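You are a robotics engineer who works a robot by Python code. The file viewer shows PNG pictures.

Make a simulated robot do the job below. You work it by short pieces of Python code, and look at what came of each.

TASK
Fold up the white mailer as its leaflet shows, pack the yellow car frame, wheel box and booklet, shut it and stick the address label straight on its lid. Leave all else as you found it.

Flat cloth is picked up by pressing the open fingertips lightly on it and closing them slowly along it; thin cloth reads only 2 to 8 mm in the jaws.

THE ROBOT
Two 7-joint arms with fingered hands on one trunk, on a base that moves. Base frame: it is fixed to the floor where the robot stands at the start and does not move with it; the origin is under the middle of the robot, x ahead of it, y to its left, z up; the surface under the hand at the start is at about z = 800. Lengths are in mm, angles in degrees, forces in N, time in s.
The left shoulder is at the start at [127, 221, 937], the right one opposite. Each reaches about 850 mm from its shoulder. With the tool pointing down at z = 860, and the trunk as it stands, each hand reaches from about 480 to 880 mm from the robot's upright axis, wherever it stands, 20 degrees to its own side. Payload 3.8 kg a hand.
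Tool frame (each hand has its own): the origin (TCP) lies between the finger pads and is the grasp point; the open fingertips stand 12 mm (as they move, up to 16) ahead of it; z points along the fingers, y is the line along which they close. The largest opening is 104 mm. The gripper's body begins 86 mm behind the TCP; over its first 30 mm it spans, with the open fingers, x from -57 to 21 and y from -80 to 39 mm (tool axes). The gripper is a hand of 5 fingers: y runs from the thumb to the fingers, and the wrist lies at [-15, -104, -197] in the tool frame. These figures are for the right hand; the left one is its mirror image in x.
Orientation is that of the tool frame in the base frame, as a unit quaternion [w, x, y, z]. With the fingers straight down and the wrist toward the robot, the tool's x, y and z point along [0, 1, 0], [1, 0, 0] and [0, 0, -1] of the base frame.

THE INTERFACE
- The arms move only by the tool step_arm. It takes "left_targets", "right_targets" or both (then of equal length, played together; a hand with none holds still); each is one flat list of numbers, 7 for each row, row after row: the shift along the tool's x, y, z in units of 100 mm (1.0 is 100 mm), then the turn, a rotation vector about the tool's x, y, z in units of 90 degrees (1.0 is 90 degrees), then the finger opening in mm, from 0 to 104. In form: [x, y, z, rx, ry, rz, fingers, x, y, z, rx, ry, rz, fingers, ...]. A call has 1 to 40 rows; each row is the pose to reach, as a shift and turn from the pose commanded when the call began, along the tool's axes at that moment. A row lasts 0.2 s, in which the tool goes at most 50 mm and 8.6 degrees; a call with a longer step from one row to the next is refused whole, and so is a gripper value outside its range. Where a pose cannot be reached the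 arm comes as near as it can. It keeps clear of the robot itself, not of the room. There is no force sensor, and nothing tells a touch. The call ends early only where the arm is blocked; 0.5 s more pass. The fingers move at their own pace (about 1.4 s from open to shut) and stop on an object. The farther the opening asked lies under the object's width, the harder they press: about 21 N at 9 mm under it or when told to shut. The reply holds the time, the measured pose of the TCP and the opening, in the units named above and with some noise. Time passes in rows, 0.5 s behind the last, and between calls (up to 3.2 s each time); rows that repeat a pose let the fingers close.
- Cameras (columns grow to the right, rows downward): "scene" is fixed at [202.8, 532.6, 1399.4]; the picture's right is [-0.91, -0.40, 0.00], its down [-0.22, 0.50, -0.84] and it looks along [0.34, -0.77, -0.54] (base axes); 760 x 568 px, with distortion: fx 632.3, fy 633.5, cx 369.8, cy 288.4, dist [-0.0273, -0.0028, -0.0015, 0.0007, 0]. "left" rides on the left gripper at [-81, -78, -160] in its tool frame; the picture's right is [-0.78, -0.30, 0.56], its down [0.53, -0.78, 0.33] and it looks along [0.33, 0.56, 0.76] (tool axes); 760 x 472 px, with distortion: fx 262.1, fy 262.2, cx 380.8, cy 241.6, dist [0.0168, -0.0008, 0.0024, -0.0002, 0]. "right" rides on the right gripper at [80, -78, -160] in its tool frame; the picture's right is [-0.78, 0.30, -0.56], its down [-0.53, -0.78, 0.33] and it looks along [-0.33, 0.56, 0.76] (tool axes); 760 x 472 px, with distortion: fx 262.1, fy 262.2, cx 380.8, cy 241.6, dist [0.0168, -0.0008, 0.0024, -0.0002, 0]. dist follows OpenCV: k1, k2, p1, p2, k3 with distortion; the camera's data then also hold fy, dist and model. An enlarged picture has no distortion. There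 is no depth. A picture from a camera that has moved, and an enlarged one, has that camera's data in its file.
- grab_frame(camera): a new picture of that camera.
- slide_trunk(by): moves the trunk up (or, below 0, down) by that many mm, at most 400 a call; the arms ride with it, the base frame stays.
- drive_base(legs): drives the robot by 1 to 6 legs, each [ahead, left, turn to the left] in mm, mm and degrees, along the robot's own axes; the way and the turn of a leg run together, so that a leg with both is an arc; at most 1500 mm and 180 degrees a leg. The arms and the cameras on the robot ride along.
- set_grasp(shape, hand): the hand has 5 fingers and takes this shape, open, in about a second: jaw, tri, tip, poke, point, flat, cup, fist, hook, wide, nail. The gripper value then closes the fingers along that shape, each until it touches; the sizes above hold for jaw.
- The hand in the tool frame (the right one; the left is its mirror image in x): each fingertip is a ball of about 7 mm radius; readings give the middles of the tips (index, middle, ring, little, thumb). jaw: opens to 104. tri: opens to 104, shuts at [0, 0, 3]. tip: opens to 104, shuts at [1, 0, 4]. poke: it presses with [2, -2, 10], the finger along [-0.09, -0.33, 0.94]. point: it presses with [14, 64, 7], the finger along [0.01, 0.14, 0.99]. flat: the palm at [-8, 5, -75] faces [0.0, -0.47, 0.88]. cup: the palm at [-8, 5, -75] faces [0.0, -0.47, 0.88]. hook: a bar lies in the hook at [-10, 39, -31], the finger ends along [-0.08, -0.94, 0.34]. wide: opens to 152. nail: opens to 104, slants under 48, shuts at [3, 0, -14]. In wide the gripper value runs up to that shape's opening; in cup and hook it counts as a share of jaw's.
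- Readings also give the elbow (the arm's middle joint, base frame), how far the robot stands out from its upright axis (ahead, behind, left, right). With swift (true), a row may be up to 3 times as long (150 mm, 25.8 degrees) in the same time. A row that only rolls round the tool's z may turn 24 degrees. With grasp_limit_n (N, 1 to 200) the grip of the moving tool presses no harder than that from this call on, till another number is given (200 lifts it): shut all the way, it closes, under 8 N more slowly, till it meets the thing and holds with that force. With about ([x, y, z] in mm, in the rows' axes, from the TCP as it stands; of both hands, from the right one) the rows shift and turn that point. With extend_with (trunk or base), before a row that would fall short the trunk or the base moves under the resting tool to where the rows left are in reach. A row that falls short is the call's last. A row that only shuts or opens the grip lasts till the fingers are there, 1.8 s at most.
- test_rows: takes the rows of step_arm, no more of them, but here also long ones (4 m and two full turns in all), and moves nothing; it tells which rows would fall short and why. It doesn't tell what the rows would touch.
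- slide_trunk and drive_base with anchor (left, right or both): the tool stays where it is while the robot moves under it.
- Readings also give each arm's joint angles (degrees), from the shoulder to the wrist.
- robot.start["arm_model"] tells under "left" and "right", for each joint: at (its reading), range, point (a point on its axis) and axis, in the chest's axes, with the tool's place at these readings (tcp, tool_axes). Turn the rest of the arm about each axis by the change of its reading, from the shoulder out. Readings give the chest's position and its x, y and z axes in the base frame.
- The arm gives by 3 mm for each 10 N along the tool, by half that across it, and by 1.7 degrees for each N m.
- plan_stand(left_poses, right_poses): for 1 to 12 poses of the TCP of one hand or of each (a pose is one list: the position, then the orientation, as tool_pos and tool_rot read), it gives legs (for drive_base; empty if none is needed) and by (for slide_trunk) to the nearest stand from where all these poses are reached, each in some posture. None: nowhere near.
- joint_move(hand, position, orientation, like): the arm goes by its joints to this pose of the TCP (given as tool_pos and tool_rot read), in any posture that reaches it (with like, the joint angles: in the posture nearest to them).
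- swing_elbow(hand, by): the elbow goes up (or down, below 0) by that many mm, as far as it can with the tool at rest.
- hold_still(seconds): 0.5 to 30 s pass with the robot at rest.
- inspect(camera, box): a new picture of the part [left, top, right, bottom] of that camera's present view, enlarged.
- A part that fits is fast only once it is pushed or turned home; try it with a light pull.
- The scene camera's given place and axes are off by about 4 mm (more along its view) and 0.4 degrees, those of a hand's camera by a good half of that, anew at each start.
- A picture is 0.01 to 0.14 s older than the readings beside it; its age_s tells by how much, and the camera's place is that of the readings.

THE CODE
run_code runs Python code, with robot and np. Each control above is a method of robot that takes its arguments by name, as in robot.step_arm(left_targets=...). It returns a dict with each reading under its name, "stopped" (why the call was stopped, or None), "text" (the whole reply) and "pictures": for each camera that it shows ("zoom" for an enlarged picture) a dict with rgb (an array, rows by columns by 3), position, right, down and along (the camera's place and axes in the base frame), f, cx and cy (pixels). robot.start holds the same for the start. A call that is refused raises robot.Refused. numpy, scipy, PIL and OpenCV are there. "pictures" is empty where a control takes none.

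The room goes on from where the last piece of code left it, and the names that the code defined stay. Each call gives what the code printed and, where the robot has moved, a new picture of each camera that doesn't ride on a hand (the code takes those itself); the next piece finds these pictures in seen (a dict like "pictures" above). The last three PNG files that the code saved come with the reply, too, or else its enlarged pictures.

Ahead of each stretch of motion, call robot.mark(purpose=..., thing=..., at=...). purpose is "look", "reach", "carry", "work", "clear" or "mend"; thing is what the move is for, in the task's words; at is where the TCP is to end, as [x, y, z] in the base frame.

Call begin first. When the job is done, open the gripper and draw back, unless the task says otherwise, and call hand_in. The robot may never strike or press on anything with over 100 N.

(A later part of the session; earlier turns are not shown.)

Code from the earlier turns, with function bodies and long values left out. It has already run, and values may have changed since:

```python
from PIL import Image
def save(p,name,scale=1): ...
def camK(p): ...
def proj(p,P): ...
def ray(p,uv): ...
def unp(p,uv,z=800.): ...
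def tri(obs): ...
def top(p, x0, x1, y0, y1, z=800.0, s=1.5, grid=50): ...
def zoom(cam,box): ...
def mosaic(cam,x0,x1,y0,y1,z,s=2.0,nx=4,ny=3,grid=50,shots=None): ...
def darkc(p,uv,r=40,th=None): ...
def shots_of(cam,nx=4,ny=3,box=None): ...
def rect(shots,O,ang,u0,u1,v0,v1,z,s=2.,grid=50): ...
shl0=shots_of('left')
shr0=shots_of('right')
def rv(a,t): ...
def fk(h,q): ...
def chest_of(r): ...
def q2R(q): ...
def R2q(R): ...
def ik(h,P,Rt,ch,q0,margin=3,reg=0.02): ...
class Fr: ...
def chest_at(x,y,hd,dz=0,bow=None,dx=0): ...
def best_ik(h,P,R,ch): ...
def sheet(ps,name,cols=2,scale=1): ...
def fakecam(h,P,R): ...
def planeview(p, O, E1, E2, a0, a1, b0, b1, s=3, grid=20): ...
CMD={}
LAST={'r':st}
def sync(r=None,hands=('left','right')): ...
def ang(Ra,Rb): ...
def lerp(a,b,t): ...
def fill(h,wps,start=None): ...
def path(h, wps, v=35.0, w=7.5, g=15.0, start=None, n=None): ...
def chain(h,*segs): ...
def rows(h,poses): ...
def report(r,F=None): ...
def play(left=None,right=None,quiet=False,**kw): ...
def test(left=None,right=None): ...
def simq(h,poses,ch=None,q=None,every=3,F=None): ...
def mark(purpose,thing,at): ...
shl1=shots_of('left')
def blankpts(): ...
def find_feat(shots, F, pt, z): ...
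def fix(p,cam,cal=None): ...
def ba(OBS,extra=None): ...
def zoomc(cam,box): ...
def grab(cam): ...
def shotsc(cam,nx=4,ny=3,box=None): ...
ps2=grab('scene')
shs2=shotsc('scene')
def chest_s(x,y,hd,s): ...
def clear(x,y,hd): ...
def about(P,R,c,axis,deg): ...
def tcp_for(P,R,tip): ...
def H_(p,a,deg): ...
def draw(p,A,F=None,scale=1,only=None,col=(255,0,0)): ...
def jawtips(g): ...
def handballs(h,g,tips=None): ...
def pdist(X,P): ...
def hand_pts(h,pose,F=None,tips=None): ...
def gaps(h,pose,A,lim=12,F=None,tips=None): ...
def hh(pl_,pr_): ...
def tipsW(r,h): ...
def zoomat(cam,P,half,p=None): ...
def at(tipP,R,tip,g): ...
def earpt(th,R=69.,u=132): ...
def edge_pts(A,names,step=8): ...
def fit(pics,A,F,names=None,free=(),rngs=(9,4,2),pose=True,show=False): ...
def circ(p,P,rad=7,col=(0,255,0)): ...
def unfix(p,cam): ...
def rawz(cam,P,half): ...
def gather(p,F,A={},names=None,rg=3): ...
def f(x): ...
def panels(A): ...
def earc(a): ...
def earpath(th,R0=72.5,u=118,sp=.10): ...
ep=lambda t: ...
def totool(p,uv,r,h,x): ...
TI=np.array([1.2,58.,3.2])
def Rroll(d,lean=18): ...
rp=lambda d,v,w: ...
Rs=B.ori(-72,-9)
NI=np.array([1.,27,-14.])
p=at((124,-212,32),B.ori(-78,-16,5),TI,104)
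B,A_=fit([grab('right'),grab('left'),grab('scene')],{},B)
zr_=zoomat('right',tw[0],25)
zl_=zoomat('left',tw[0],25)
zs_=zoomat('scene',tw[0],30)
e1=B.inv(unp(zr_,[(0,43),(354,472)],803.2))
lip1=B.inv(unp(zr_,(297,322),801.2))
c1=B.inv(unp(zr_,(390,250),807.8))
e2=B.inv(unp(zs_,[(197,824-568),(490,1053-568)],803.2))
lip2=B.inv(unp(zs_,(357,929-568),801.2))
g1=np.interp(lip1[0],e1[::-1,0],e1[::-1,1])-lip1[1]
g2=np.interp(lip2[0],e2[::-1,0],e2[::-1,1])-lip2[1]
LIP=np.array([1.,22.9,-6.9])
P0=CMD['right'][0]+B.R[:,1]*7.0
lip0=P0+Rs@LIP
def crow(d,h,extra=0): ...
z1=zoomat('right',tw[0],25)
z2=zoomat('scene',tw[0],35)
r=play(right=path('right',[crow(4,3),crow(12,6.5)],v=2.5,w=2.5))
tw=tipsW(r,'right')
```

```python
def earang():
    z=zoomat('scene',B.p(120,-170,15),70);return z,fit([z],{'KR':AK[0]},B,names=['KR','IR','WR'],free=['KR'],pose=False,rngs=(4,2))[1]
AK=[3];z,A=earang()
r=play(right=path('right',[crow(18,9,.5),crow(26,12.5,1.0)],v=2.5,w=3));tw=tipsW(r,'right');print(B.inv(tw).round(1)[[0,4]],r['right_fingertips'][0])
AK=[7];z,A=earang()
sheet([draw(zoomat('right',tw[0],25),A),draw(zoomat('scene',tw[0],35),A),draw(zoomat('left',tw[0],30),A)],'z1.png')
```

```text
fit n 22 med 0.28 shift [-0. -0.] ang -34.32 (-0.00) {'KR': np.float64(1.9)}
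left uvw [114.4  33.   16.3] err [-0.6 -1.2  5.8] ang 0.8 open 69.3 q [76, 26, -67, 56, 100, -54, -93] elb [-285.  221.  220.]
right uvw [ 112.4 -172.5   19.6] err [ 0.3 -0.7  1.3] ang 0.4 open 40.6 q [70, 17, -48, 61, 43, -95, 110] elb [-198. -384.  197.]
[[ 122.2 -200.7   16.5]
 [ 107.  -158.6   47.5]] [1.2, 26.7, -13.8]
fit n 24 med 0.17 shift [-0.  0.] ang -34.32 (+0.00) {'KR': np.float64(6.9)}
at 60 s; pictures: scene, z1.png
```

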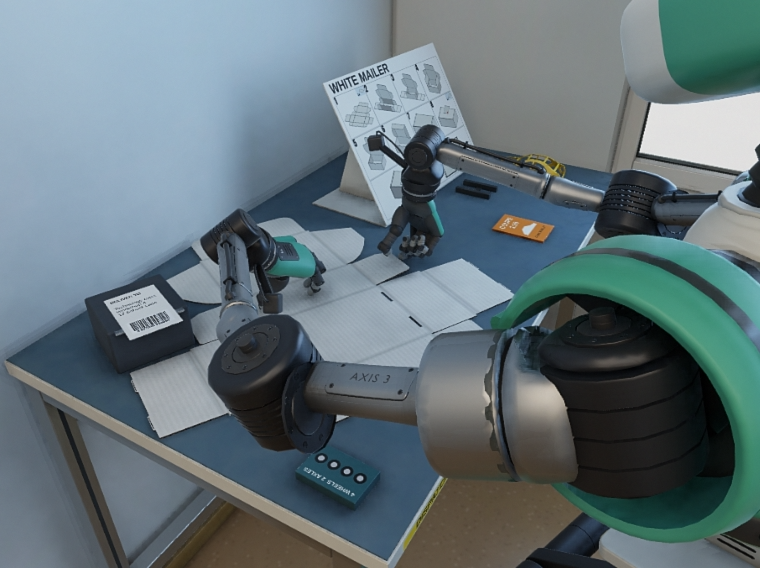

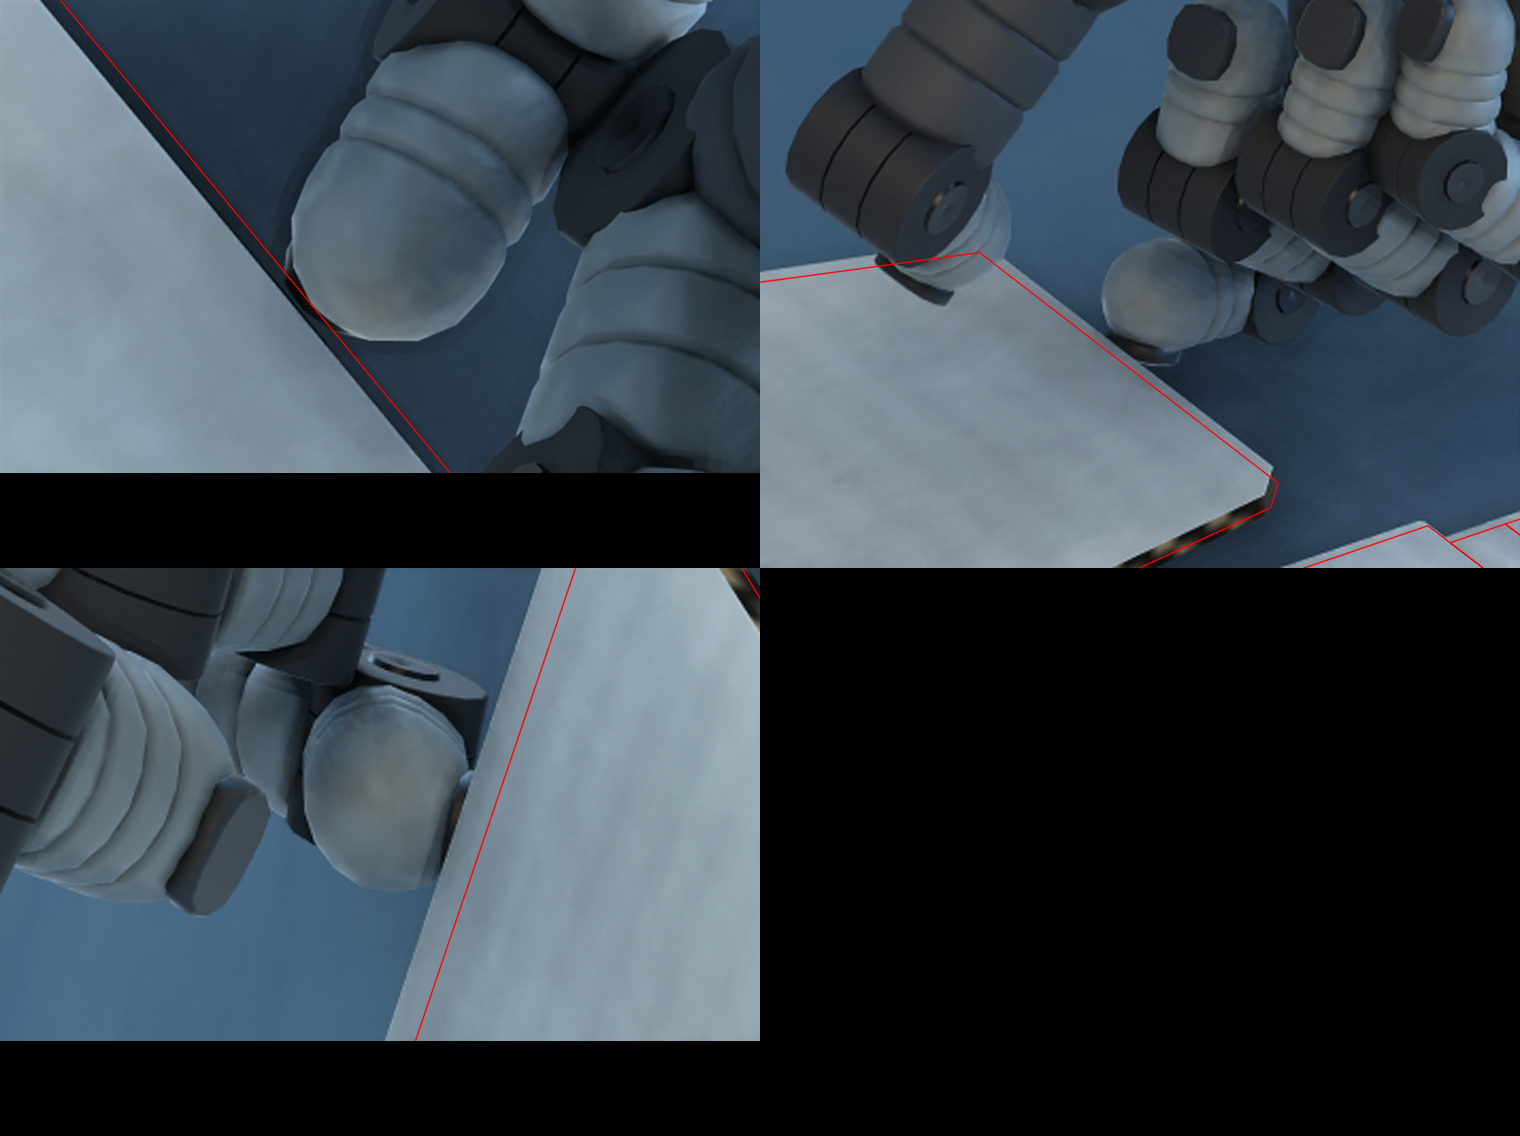

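```python
def tipview(h,cen,half=16,p=None,r=None):
    r=r or LAST['r'];R=q2R(r[h+'_tool_rot']);t=np.array(r[h+'_tool_pos']);cen=np.array(cen,float)
    p=p or zoomat(h,t+R@cen,30)
    return planeview(p,t+R@[0,0,cen[2]],R[:,0],-R[:,1],cen[0]-half,cen[0]+half,-cen[1]-half,-cen[1]+half,s=12,grid=4)
TV=[tipview('right',NI)]
lipc=B.inv(CMD['right'][0]+CMD['right'][1]@LIP);hg=np.array([lipc[0],-121,1.5]);d_=lipc-hg;r0=np.hypot(d_[1],d_[2]);t0=np.degrees(np.arctan2(d_[2],-d_[1]));print(lipc,r0,t0)
def earlip(t,rr,d):
    R=rv(B.R[:,0],np.radians(d))@Rs;return (B.p(hg+[0,-rr*np.cos(np.radians(t)),rr*np.sin(np.radians(t))])-R@LIP,R,40)
r=play(right=path('right',[earlip(12,r0-.7,26),earlip(17,r0-1.2,26),earlip(22,r0-1.3,26),earlip(28,r0-1.3,26)],v=4));tw=tipsW(r,'right');print(B.inv(tw).round(1)[[0,4]],r['right_fingertips'][0])
AK=[27];z,A=earang();TV.append(tipview('right',NI))
sheet([np.hstack(TV[-2:]),draw(zoomat('scene',tw[0],55),A),draw(zoomat('left',tw[0],40),A),draw(z,A)],'z1.png')
```

```text
[ 120.41412564 -193.12036928   11.42879409] 72.80060863535545 7.838622465993171
left uvw [114.1  33.6  16.6] err [-0.9 -0.7  6.1] ang 1.0 open 70.6 q [76, 26, -67, 57, 100, -55, -93] elb [-285.  221.  220.]
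right uvw [ 111.3 -160.8   42.2] err [-0.8  1.9  0.3] ang 0.1 open 40.4 q [72, 15, -47, 61, 43, -97, 111] elb [-193. -375.  204.]
[[ 122.3 -189.1   38.8]
 [ 105.2 -146.6   69.6]] [2.1, 27.2, -13.7]
fit n 15 med 0.50 shift [0. 0.] ang -34.32 (+0.00) {'KR': np.float64(-12.7)}
at 62 s; pictures: scene, z1.png
```

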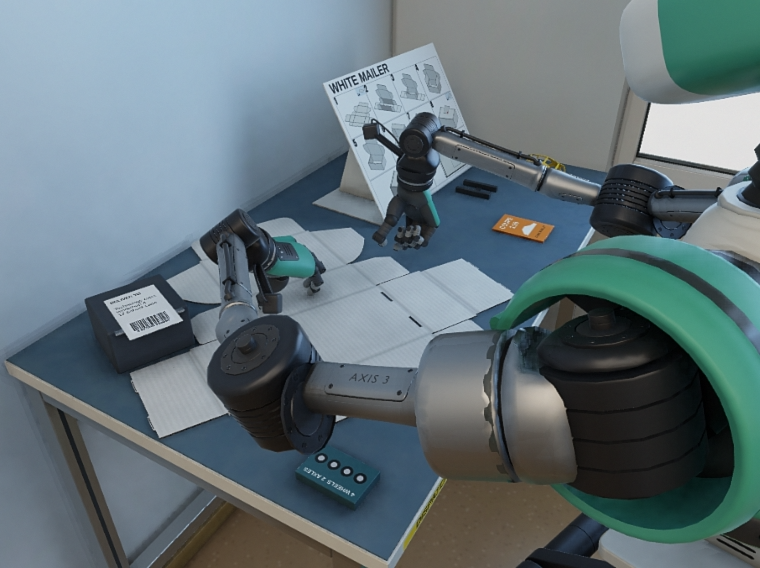

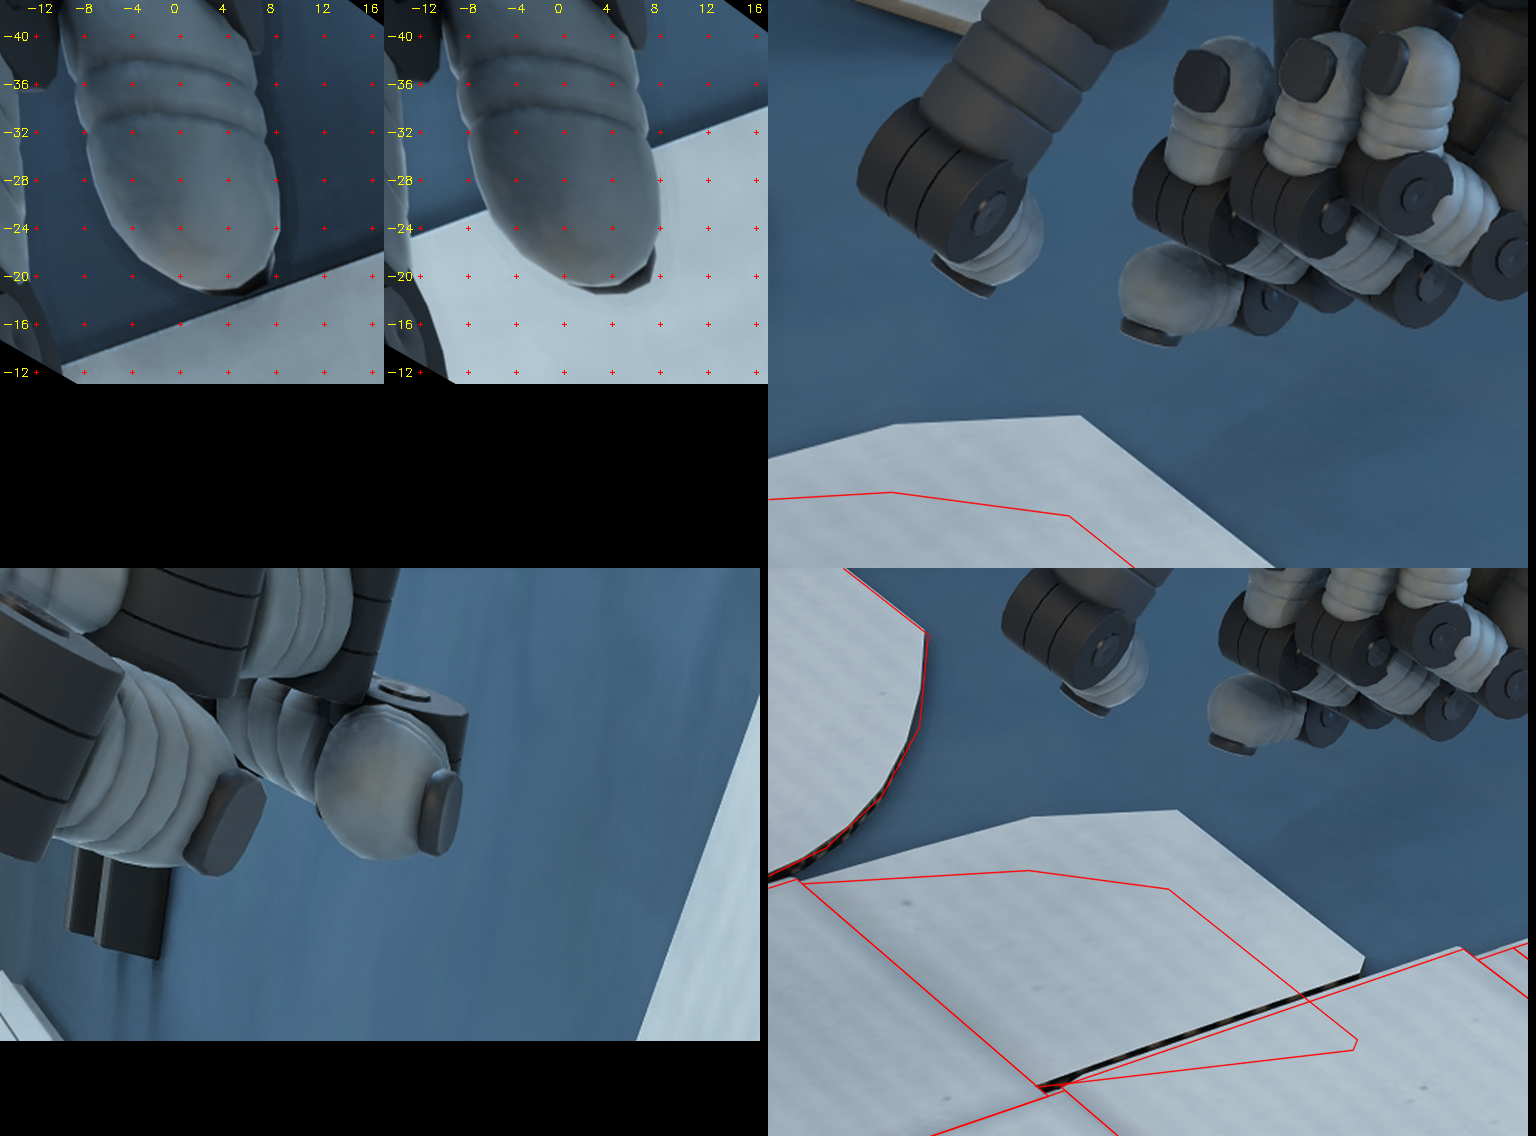

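```python
B,A_=fit([grab('right'),grab('left'),grab('scene')],{},B)
Rs=B.ori(-72,-9)
def lipat(v,w,d=0,u=120):
    R=rv(B.R[:,0],np.radians(d))@Rs;return (B.p(u,v,w)-R@LIP,R,40)
mark('mend','white mailer',lipat(-193,-1)[0])
pR=chain('right',([lipat(-203,10,4)],dict(v=12,w=6)),([lipat(-200,-.8)],dict(v=5)),([lipat(-193,-.8)],dict(v=3)))
r=play(right=pR);tw=tipsW(r,'right');print(B.inv(tw).round(1)[[0,4]],r['right_fingertips'][0])
TV.append(tipview('right',NI));AK=[0];z,A=earang()
sheet([np.hstack(TV[-2:]),draw(zoomat('scene',tw[0],35),{})],'z1.png')
```

```text
fit n 278 med 0.43 shift [0.  0.2] ang -34.18 (+0.14) {}
left uvw [114.2  32.7  16.5] err [-0.9 -1.   6. ] ang 0.8 open 70.1 q [76, 26, -67, 57, 100, -54, -93] elb [-284.  222.  220.]
right uvw [ 111.1 -172.4   -2.4] err [-0.6 -1.7  1.6] ang 0.3 open 41.9 q [79, 2, -64, 39, 31, -100, 110] elb [-193. -303.  230.]
[[ 121.3 -201.7    7.3]
 [ 104.9 -147.6   15.9]] [0.7, 29.1, -14.3]
fit n 21 med 0.25 shift [-0. -0.] ang -34.18 (-0.00) {'KR': np.float64(-0.7)}
at 64 s; pictures: scene, z1.png
```

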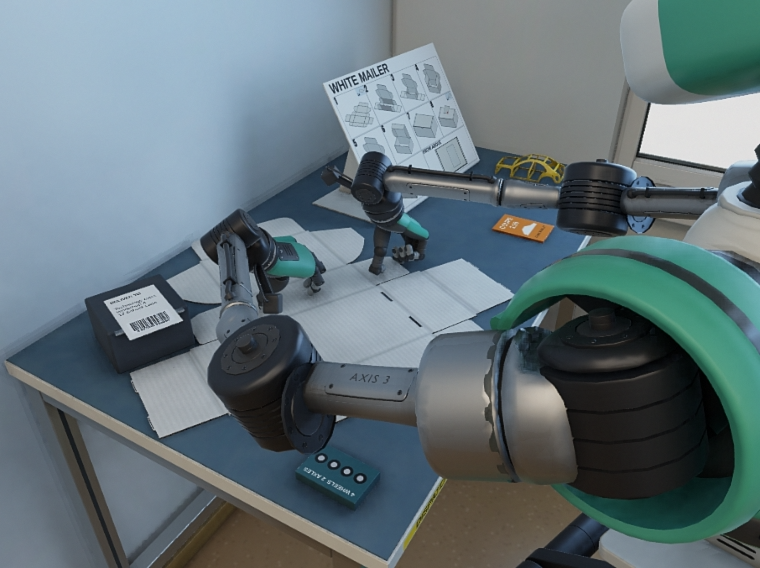

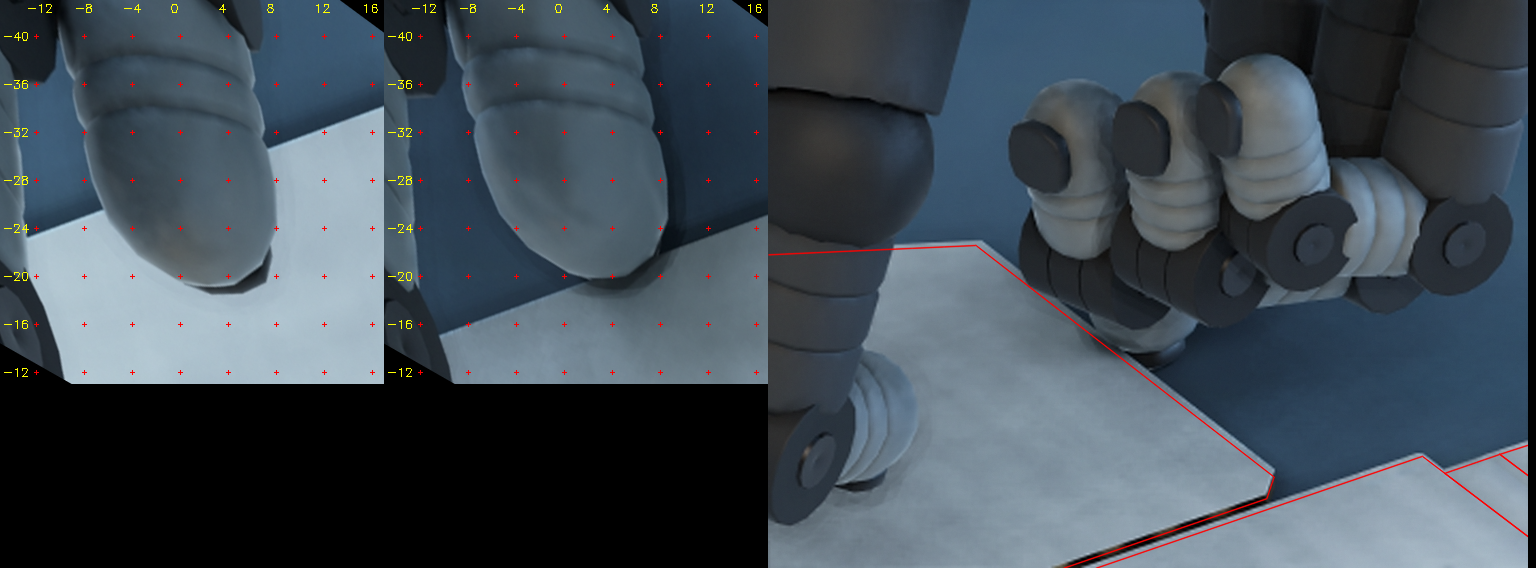

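```python
def crow(d,w,extra): hh_=max(w-1,0);return lipat(-193+74-np.sqrt(74**2-hh_**2)+extra,w,d)
mark('work','white mailer',crow(30,13.5,1.5)[0])
r=play(right=path('right',[crow(5,2,.1),crow(12,5.3,.5),crow(20,9,1),crow(30,13.5,1.5)],v=3.5,w=5));tw=tipsW(r,'right');print(B.inv(tw).round(1)[[0,4]],r['right_fingertips'][0])
TV.append(tipview('right',NI));AK=[9];z,A=earang()
sheet([np.hstack(TV[-3::2]),draw(zoomat('scene',tw[0],35),A),draw(zoomat('left',tw[0],30),A)],'z1.png')
```

```text
left uvw [114.4  33.2  16.5] err [-0.6 -0.5  6. ] ang 0.8 open 69.9 q [76, 26, -67, 56, 100, -55, -93] elb [-284.  222.  220.]
right uvw [ 110.  -171.9   22.9] err [-1.7 -2.3  1.1] ang 0.5 open 39.6 q [70, 19, -47, 62, 46, -92, 110] elb [-203. -392.  194.]
[[ 120.3 -198.9   19.4]
 [ 103.6 -159.6   51.1]] [1.8, 25.2, -14.5]
fit n 15 med 0.49 shift [0. 0.] ang -34.18 (+0.00) {'KR': np.float64(10.5)}
at 66 s; pictures: scene, z1.png
```

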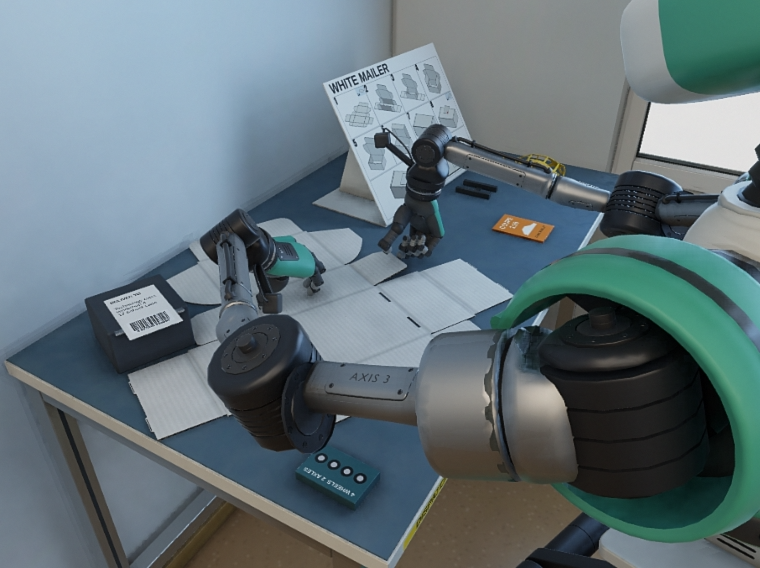

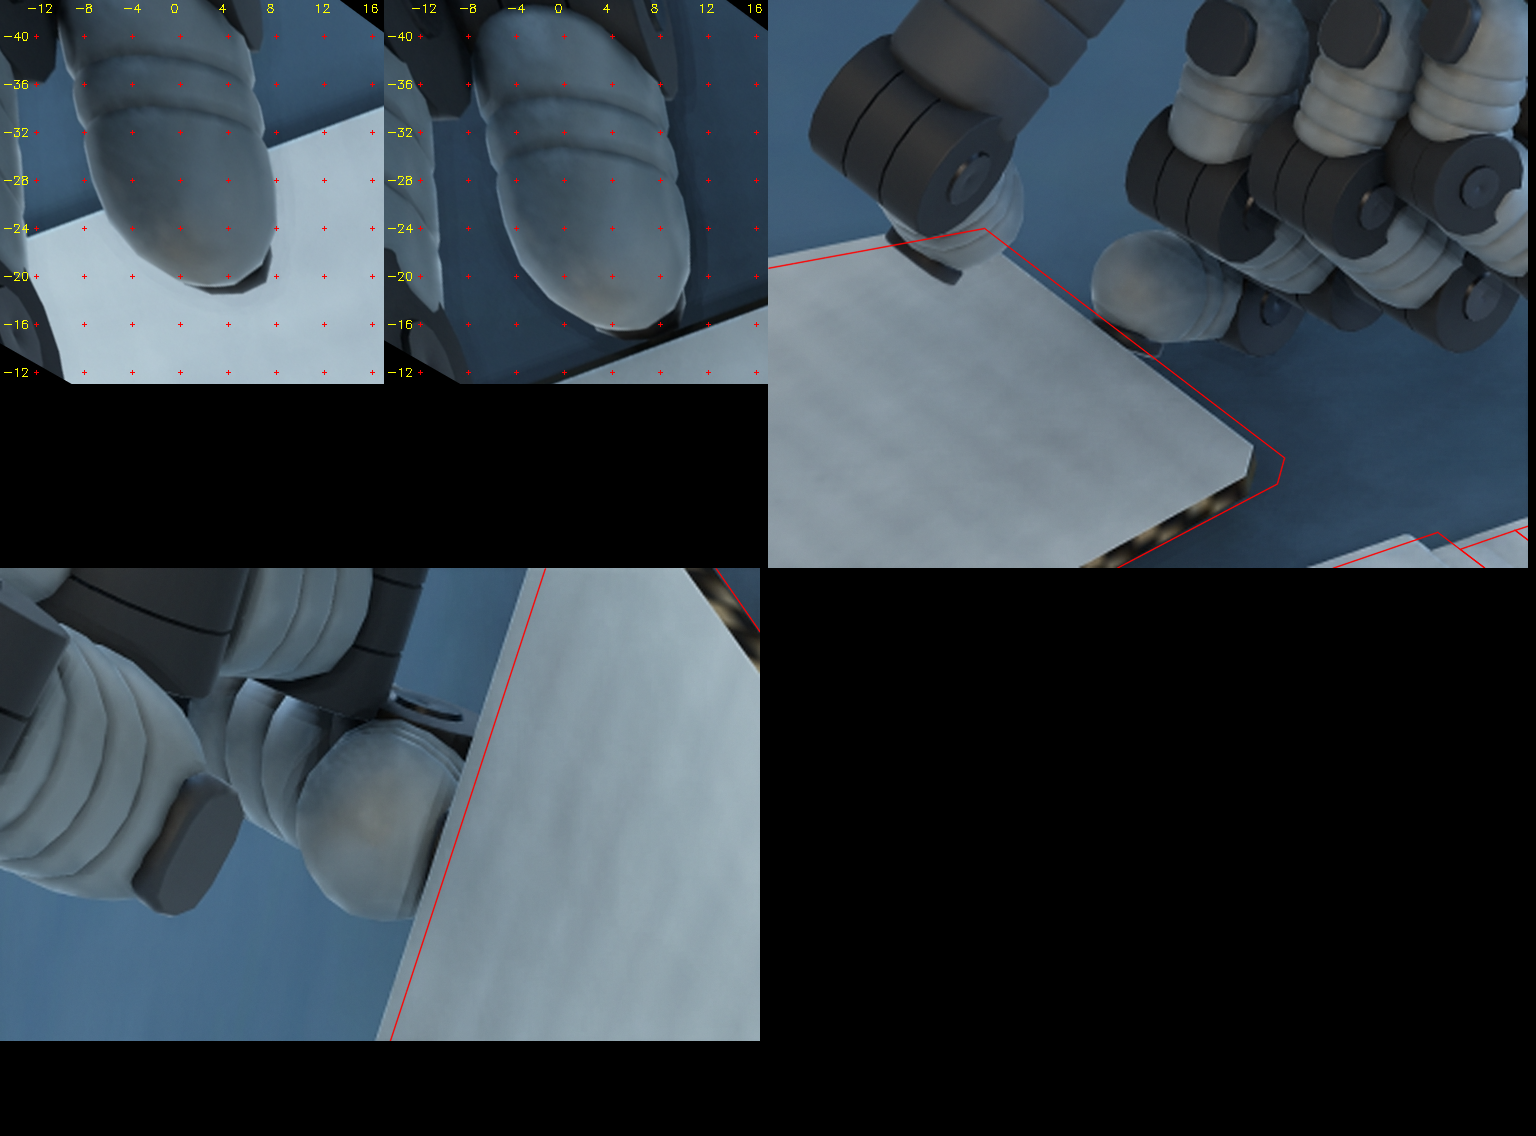

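```python
zsA=zoomat('scene',B.p(60,-200,0),190)
B1,A=fit([grab('right'),grab('left'),grab('scene'),zsA],{'KR':11},B,free=['KR'],rngs=(5,3,2))
zs_=zoomat('scene',tw[0],35);zl_=zoomat('left',tw[0],30);zr_=zoomat('right',tw[0],25)
print(B1.inv(CMD['right'][0]+CMD['right'][1]@LIP))
sheet([draw(zsA,A,B1),draw(zs_,A,B1),draw(zl_,A,B1),draw(zr_,A,B1)],'z1.png')
```

```text
fit n 339 med 0.44 shift [-0.2  3.4] ang -33.99 (+0.19) {'KR': np.float64(11.4)}
[ 119.57403697 -194.26155203   13.5       ]
at 66 s; pictures: z1.png
```

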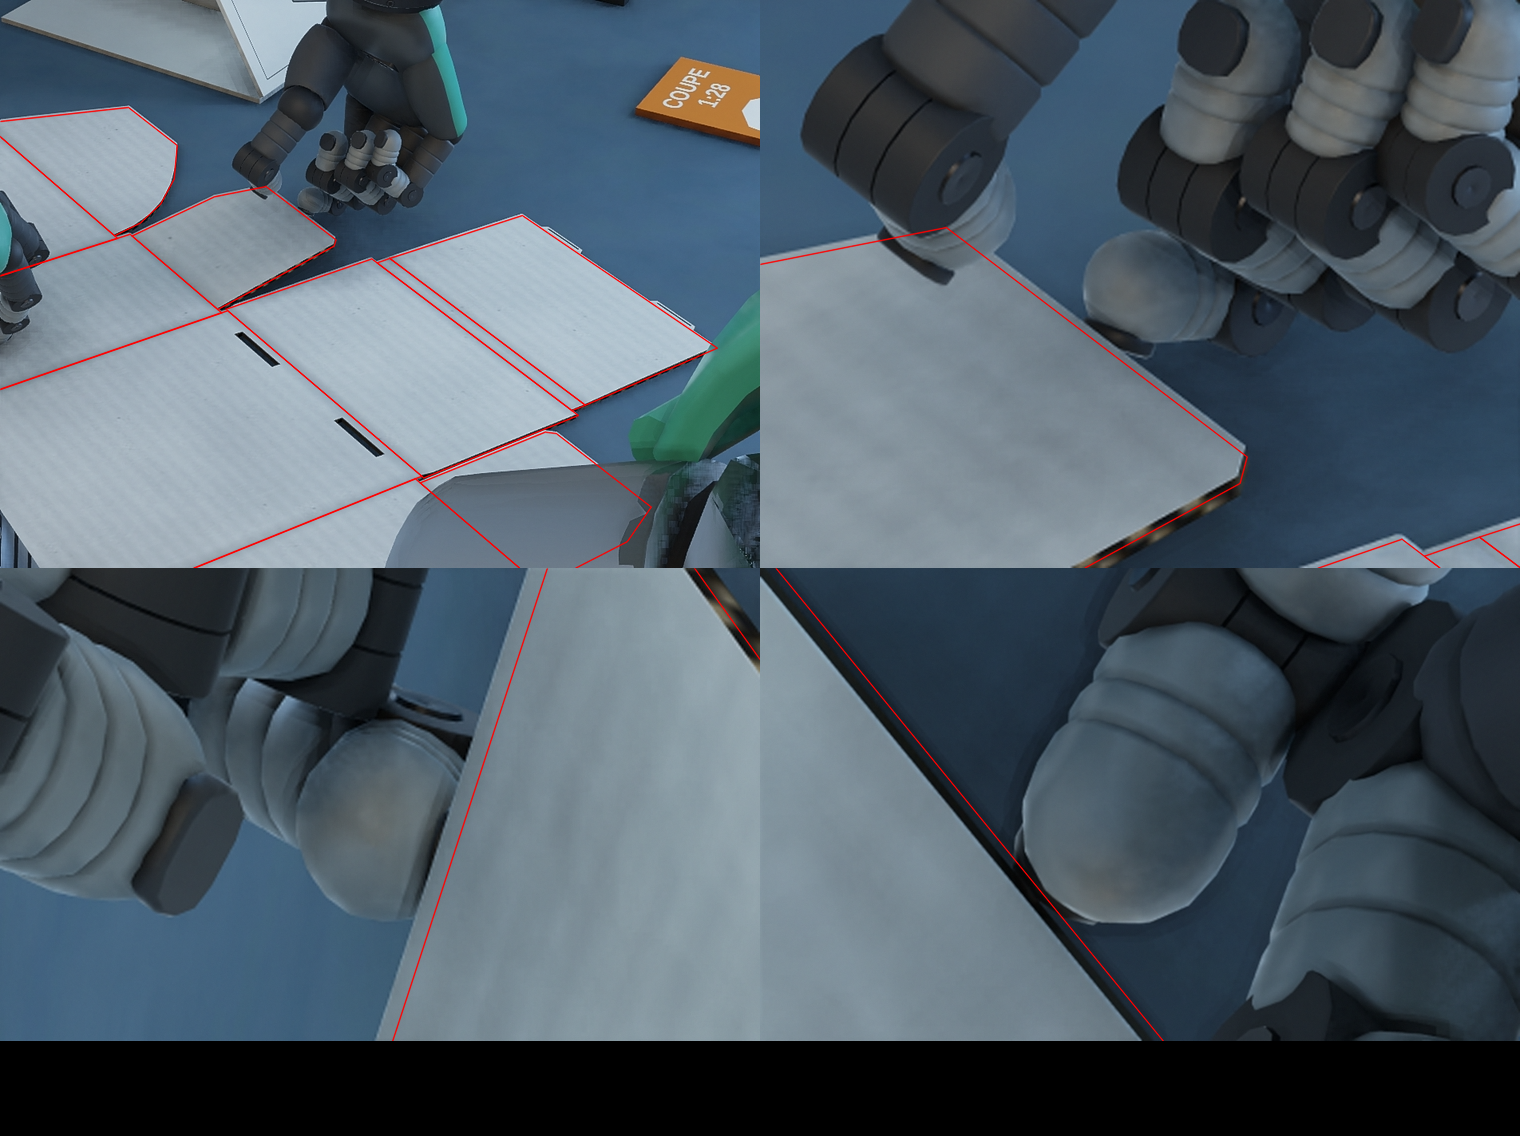

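```python
B=B1;Rs=CMD['right'][1].copy()
def earlip(t,ov,d=0):
    R=rv(B.R[:,0],np.radians(d))@Rs;rr=74-ov;return (B.p(120,-121-rr*np.cos(np.radians(t)),1.5+rr*np.sin(np.radians(t)))-R@LIP,R,40)
r=play(right=path('right',[earlip(12.3,2.5),earlip(16,3),earlip(21,3.4),earlip(27,3.8),earlip(33,4.2)],v=6));tw=tipsW(r,'right');print(B.inv(tw).round(1)[[0,4]],r['right_fingertips'][0])
TV.append(tipview('right',NI));A={'KR':33}
sheet([np.hstack([TV[-4],TV[-1]]),draw(zoomat('scene',tw[0],75),A),draw(zoomat('left',tw[0],40),A)],'z1.png')
```

```text
left uvw [114.6  28.9  16.6] err [-0.7 -1.   6.1] ang 0.8 open 69.8 q [76, 26, -67, 56, 100, -55, -93] elb [-283.  219.  220.]
right uvw [ 111.  -159.1   47.9] err [-0.8 -0.4  0.1] ang 0.2 open 40.1 q [72, 16, -47, 61, 47, -95, 111] elb [-197. -381.  203.]
[[ 120.3 -187.3   41.8]
 [ 104.9 -146.9   76.2]] [0.5, 27.3, -13.3]
at 68 s; pictures: scene, z1.png
```

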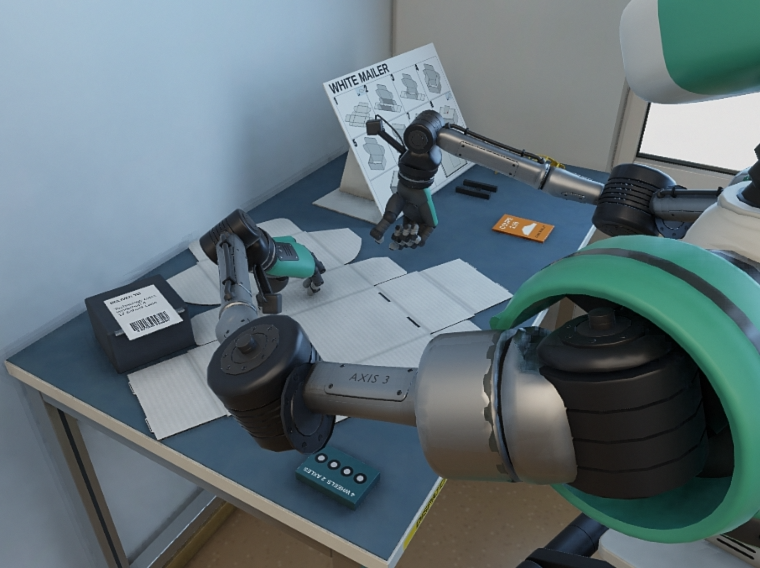

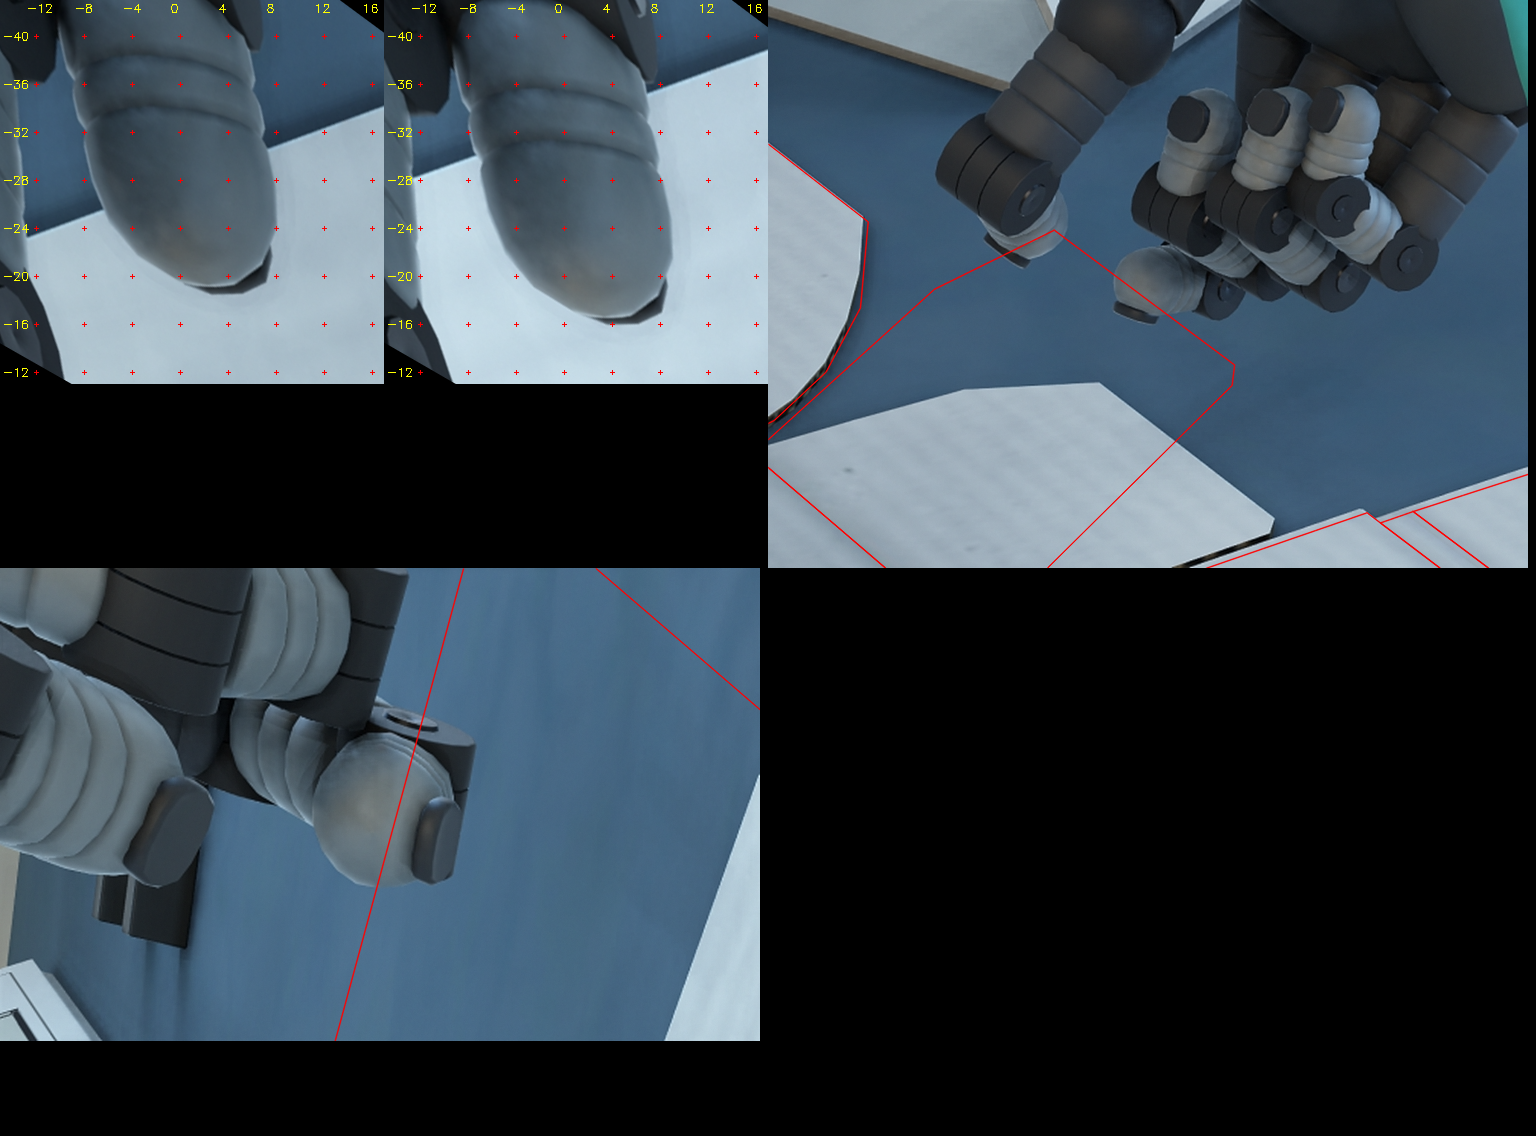

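```python
def refix(p,cam): return fix(unfix(p,cam),cam)
SH_s=[refix(p,'scene') for p in shs2];SH_l0=[fix(p,'left') for p in shl0];SH_l1=[fix(p,'left') for p in shl1];SH_r0=[fix(p,'right') for p in shr0]
ps2c=refix(ps2,'scene')
C1=unp(ps2c,(388,562),800);C2=unp(ps2c,(623,176),800);print(C1,C2)
T=Fr(C1,np.degrees(np.arctan2(*(C1-C2)[[1,0]]))-90,800.);print(T.ang)
B,_=fit([grab('right'),grab('left'),grab('scene')],{},B);print(T.inv(B.O),T.ang-B.ang)
Image.fromarray(rect(SH_s,T.O,T.ang,-40,680,-1200,40,800,s=1.4)).save('z1.png')
Image.fromarray(np.hstack([rect(SH_l0,T.O,T.ang,-40,680,-300,40,800,s=1.6),rect(SH_l1,T.O,T.ang,-40,680,-300,40,800,s=1.6),rect(SH_r0,T.O,T.ang,-40,680,-860,-520,800,s=1.6)])).save('z2.png')
```

```text
[344.85020203 162.62378405 800.        ] [ 217.21490671 -995.28081611  800.        ]
-6.290292795467948
fit n 281 med 0.44 shift [0.  0.2] ang -33.77 (+0.21) {}
[ 258.74599764 -305.04295816    0.        ] 27.48116072741537
at 68 s; pictures: z1.png, z2.png
```

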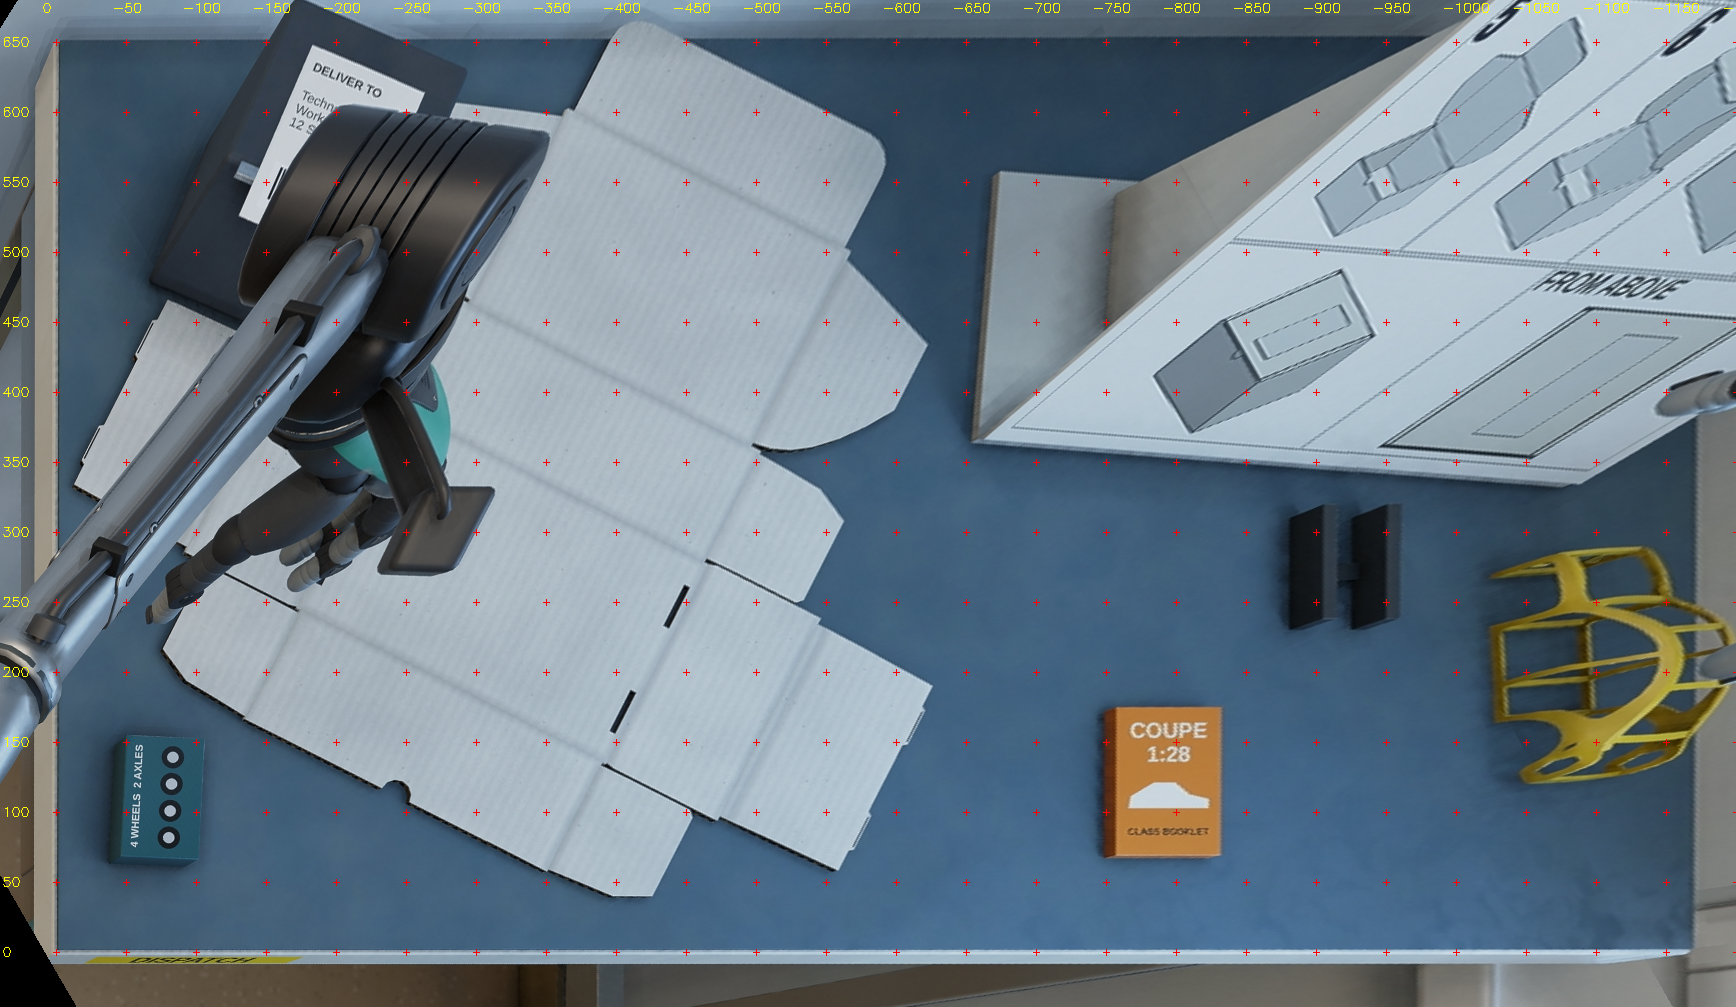

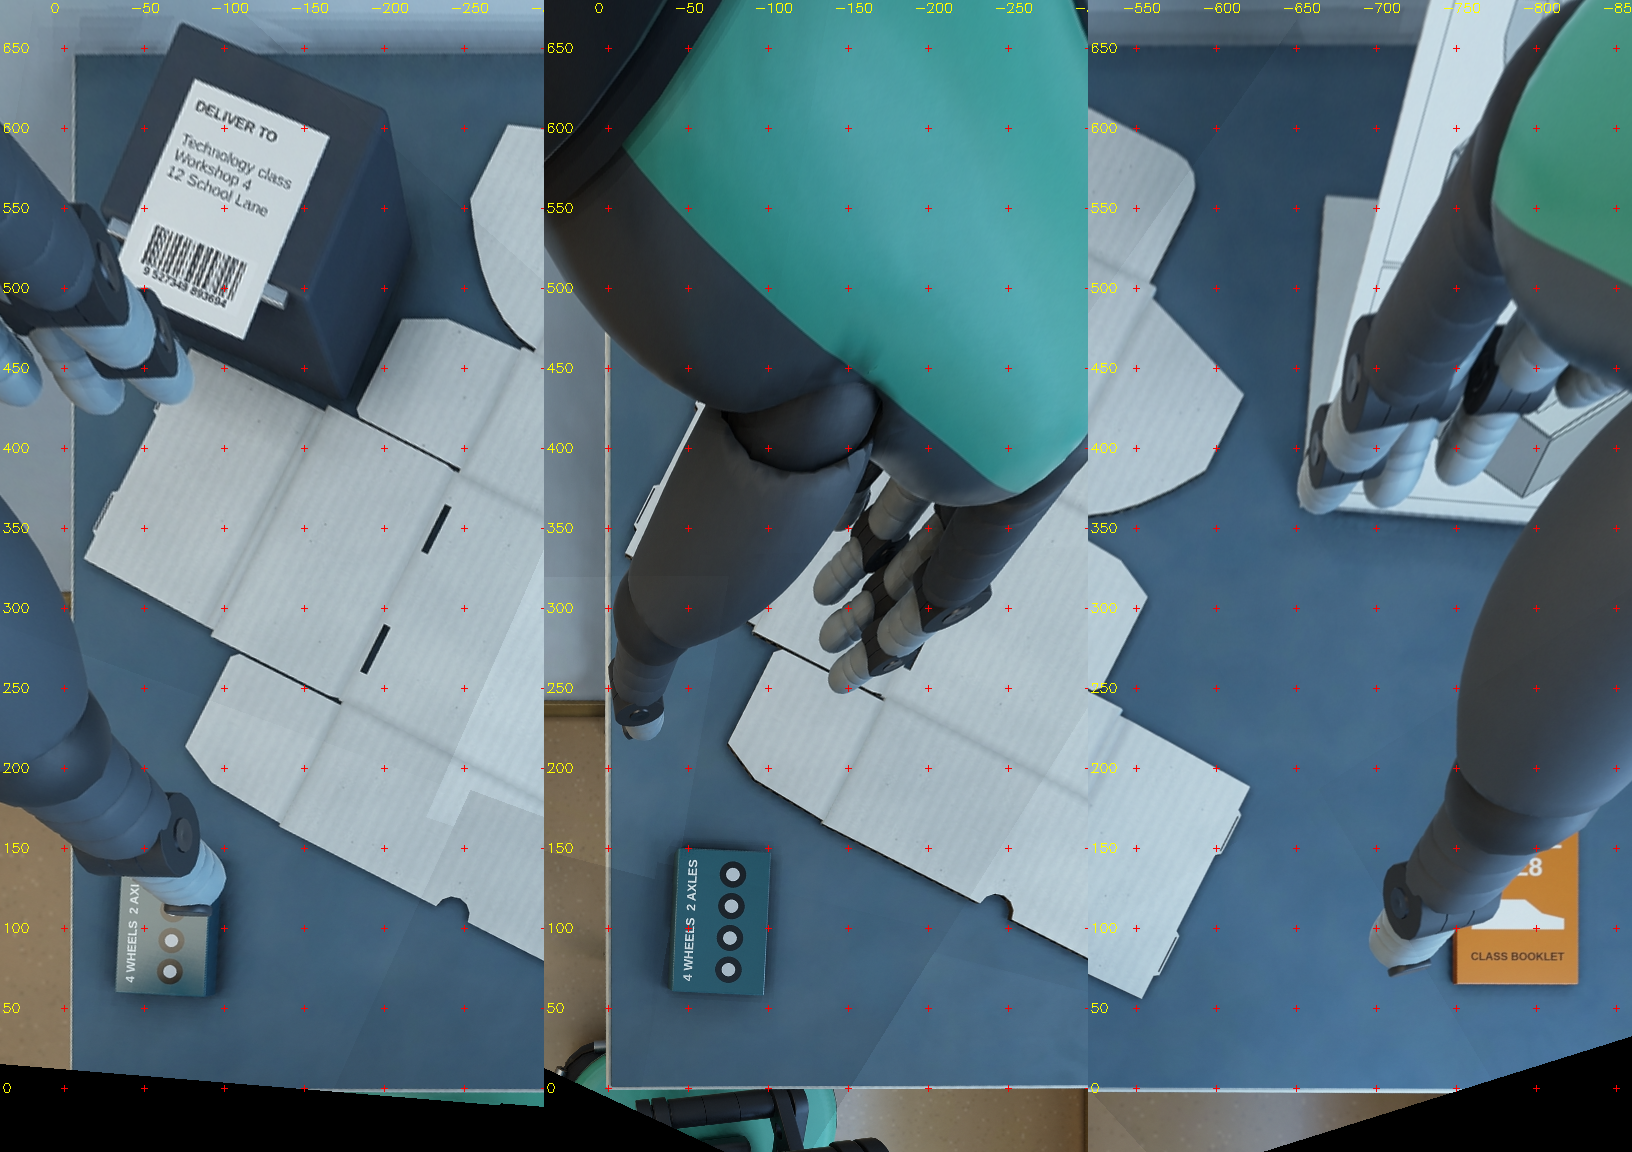

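```python
OBST={'wheel':np.array([(62,-37),(148,-37),(148,-93),(62,-93)],float),'disp':np.array([(430,-178),(478,-68),(590,-115),(535,-222)],float),
'leaf':np.array([(362,-652),(557,-670),(520,-1100),(330,-1090)],float),'book':np.array([(67,-748),(172,-748),(172,-827),(67,-827)],float),'wall':np.array([(675,50),(800,50),(800,-1200),(675,-1200)],float)}
def FT(cu,cv,phi): return Fr(T.p(cu,cv,0)[:2],T.ang-phi,800.)
def outline(A={},maxw=1e9):
    o=[]
    for n,P in panels(A).items():
        for a,b in zip(P,np.roll(P,-1,0)): o+=list(np.linspace(a,b,max(2,int(np.linalg.norm(b-a)/5))))
    o=np.array(o);return o[o[:,2]<maxw]
OL=outline()
def clr(F,OL=OL):
    X=T.inv(F.p(OL));X[:,2]=0;o={}
    for k,P in OBST.items(): o[k]=round(float(pdist(X,np.c_[P,np.zeros(len(P))]).min()+1.5))
    return o
best=[]
for phi in(18,20,22,24,26):
    for cu in(140,150,160,170):
        for cv in range(-365,-325,5):
            F=FT(cu,cv,phi);c=clr(F);a=T.inv(F.p(-167,-105,0))[0];b=T.inv(F.p(-73,-304,0))[0]
            if a<-25 and b<-24: best.append((min(c.values()),phi,cu,cv,round(a),round(b),c))
for b in sorted(best,key=lambda t:-t[0])[:8]:print(b)
```

```text
(26, 24, 140, -360, -55, -50, {'wheel': 26, 'disp': 93, 'leaf': 26, 'book': 79, 'wall': 130})
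(26, 26, 140, -360, -56, -59, {'wheel': 26, 'disp': 100, 'leaf': 28, 'book': 81, 'wall': 132})
(24, 26, 140, -365, -56, -59, {'wheel': 31, 'disp': 104, 'leaf': 24, 'book': 76, 'wall': 132})
(23, 24, 140, -355, -55, -50, {'wheel': 23, 'disp': 89, 'leaf': 29, 'book': 84, 'wall': 130})
(22, 24, 140, -365, -55, -50, {'wheel': 28, 'disp': 98, 'leaf': 22, 'book': 74, 'wall': 130})
(22, 24, 150, -355, -45, -40, {'wheel': 23, 'disp': 85, 'leaf': 22, 'book': 84, 'wall': 120})
(21, 26, 140, -355, -56, -59, {'wheel': 21, 'disp': 97, 'leaf': 31, 'book': 86, 'wall': 132})
(21, 26, 150, -360, -46, -49, {'wheel': 26, 'disp': 94, 'leaf': 21, 'book': 81, 'wall': 122})
at 68 s; pictures: none, as the robot has not moved
```

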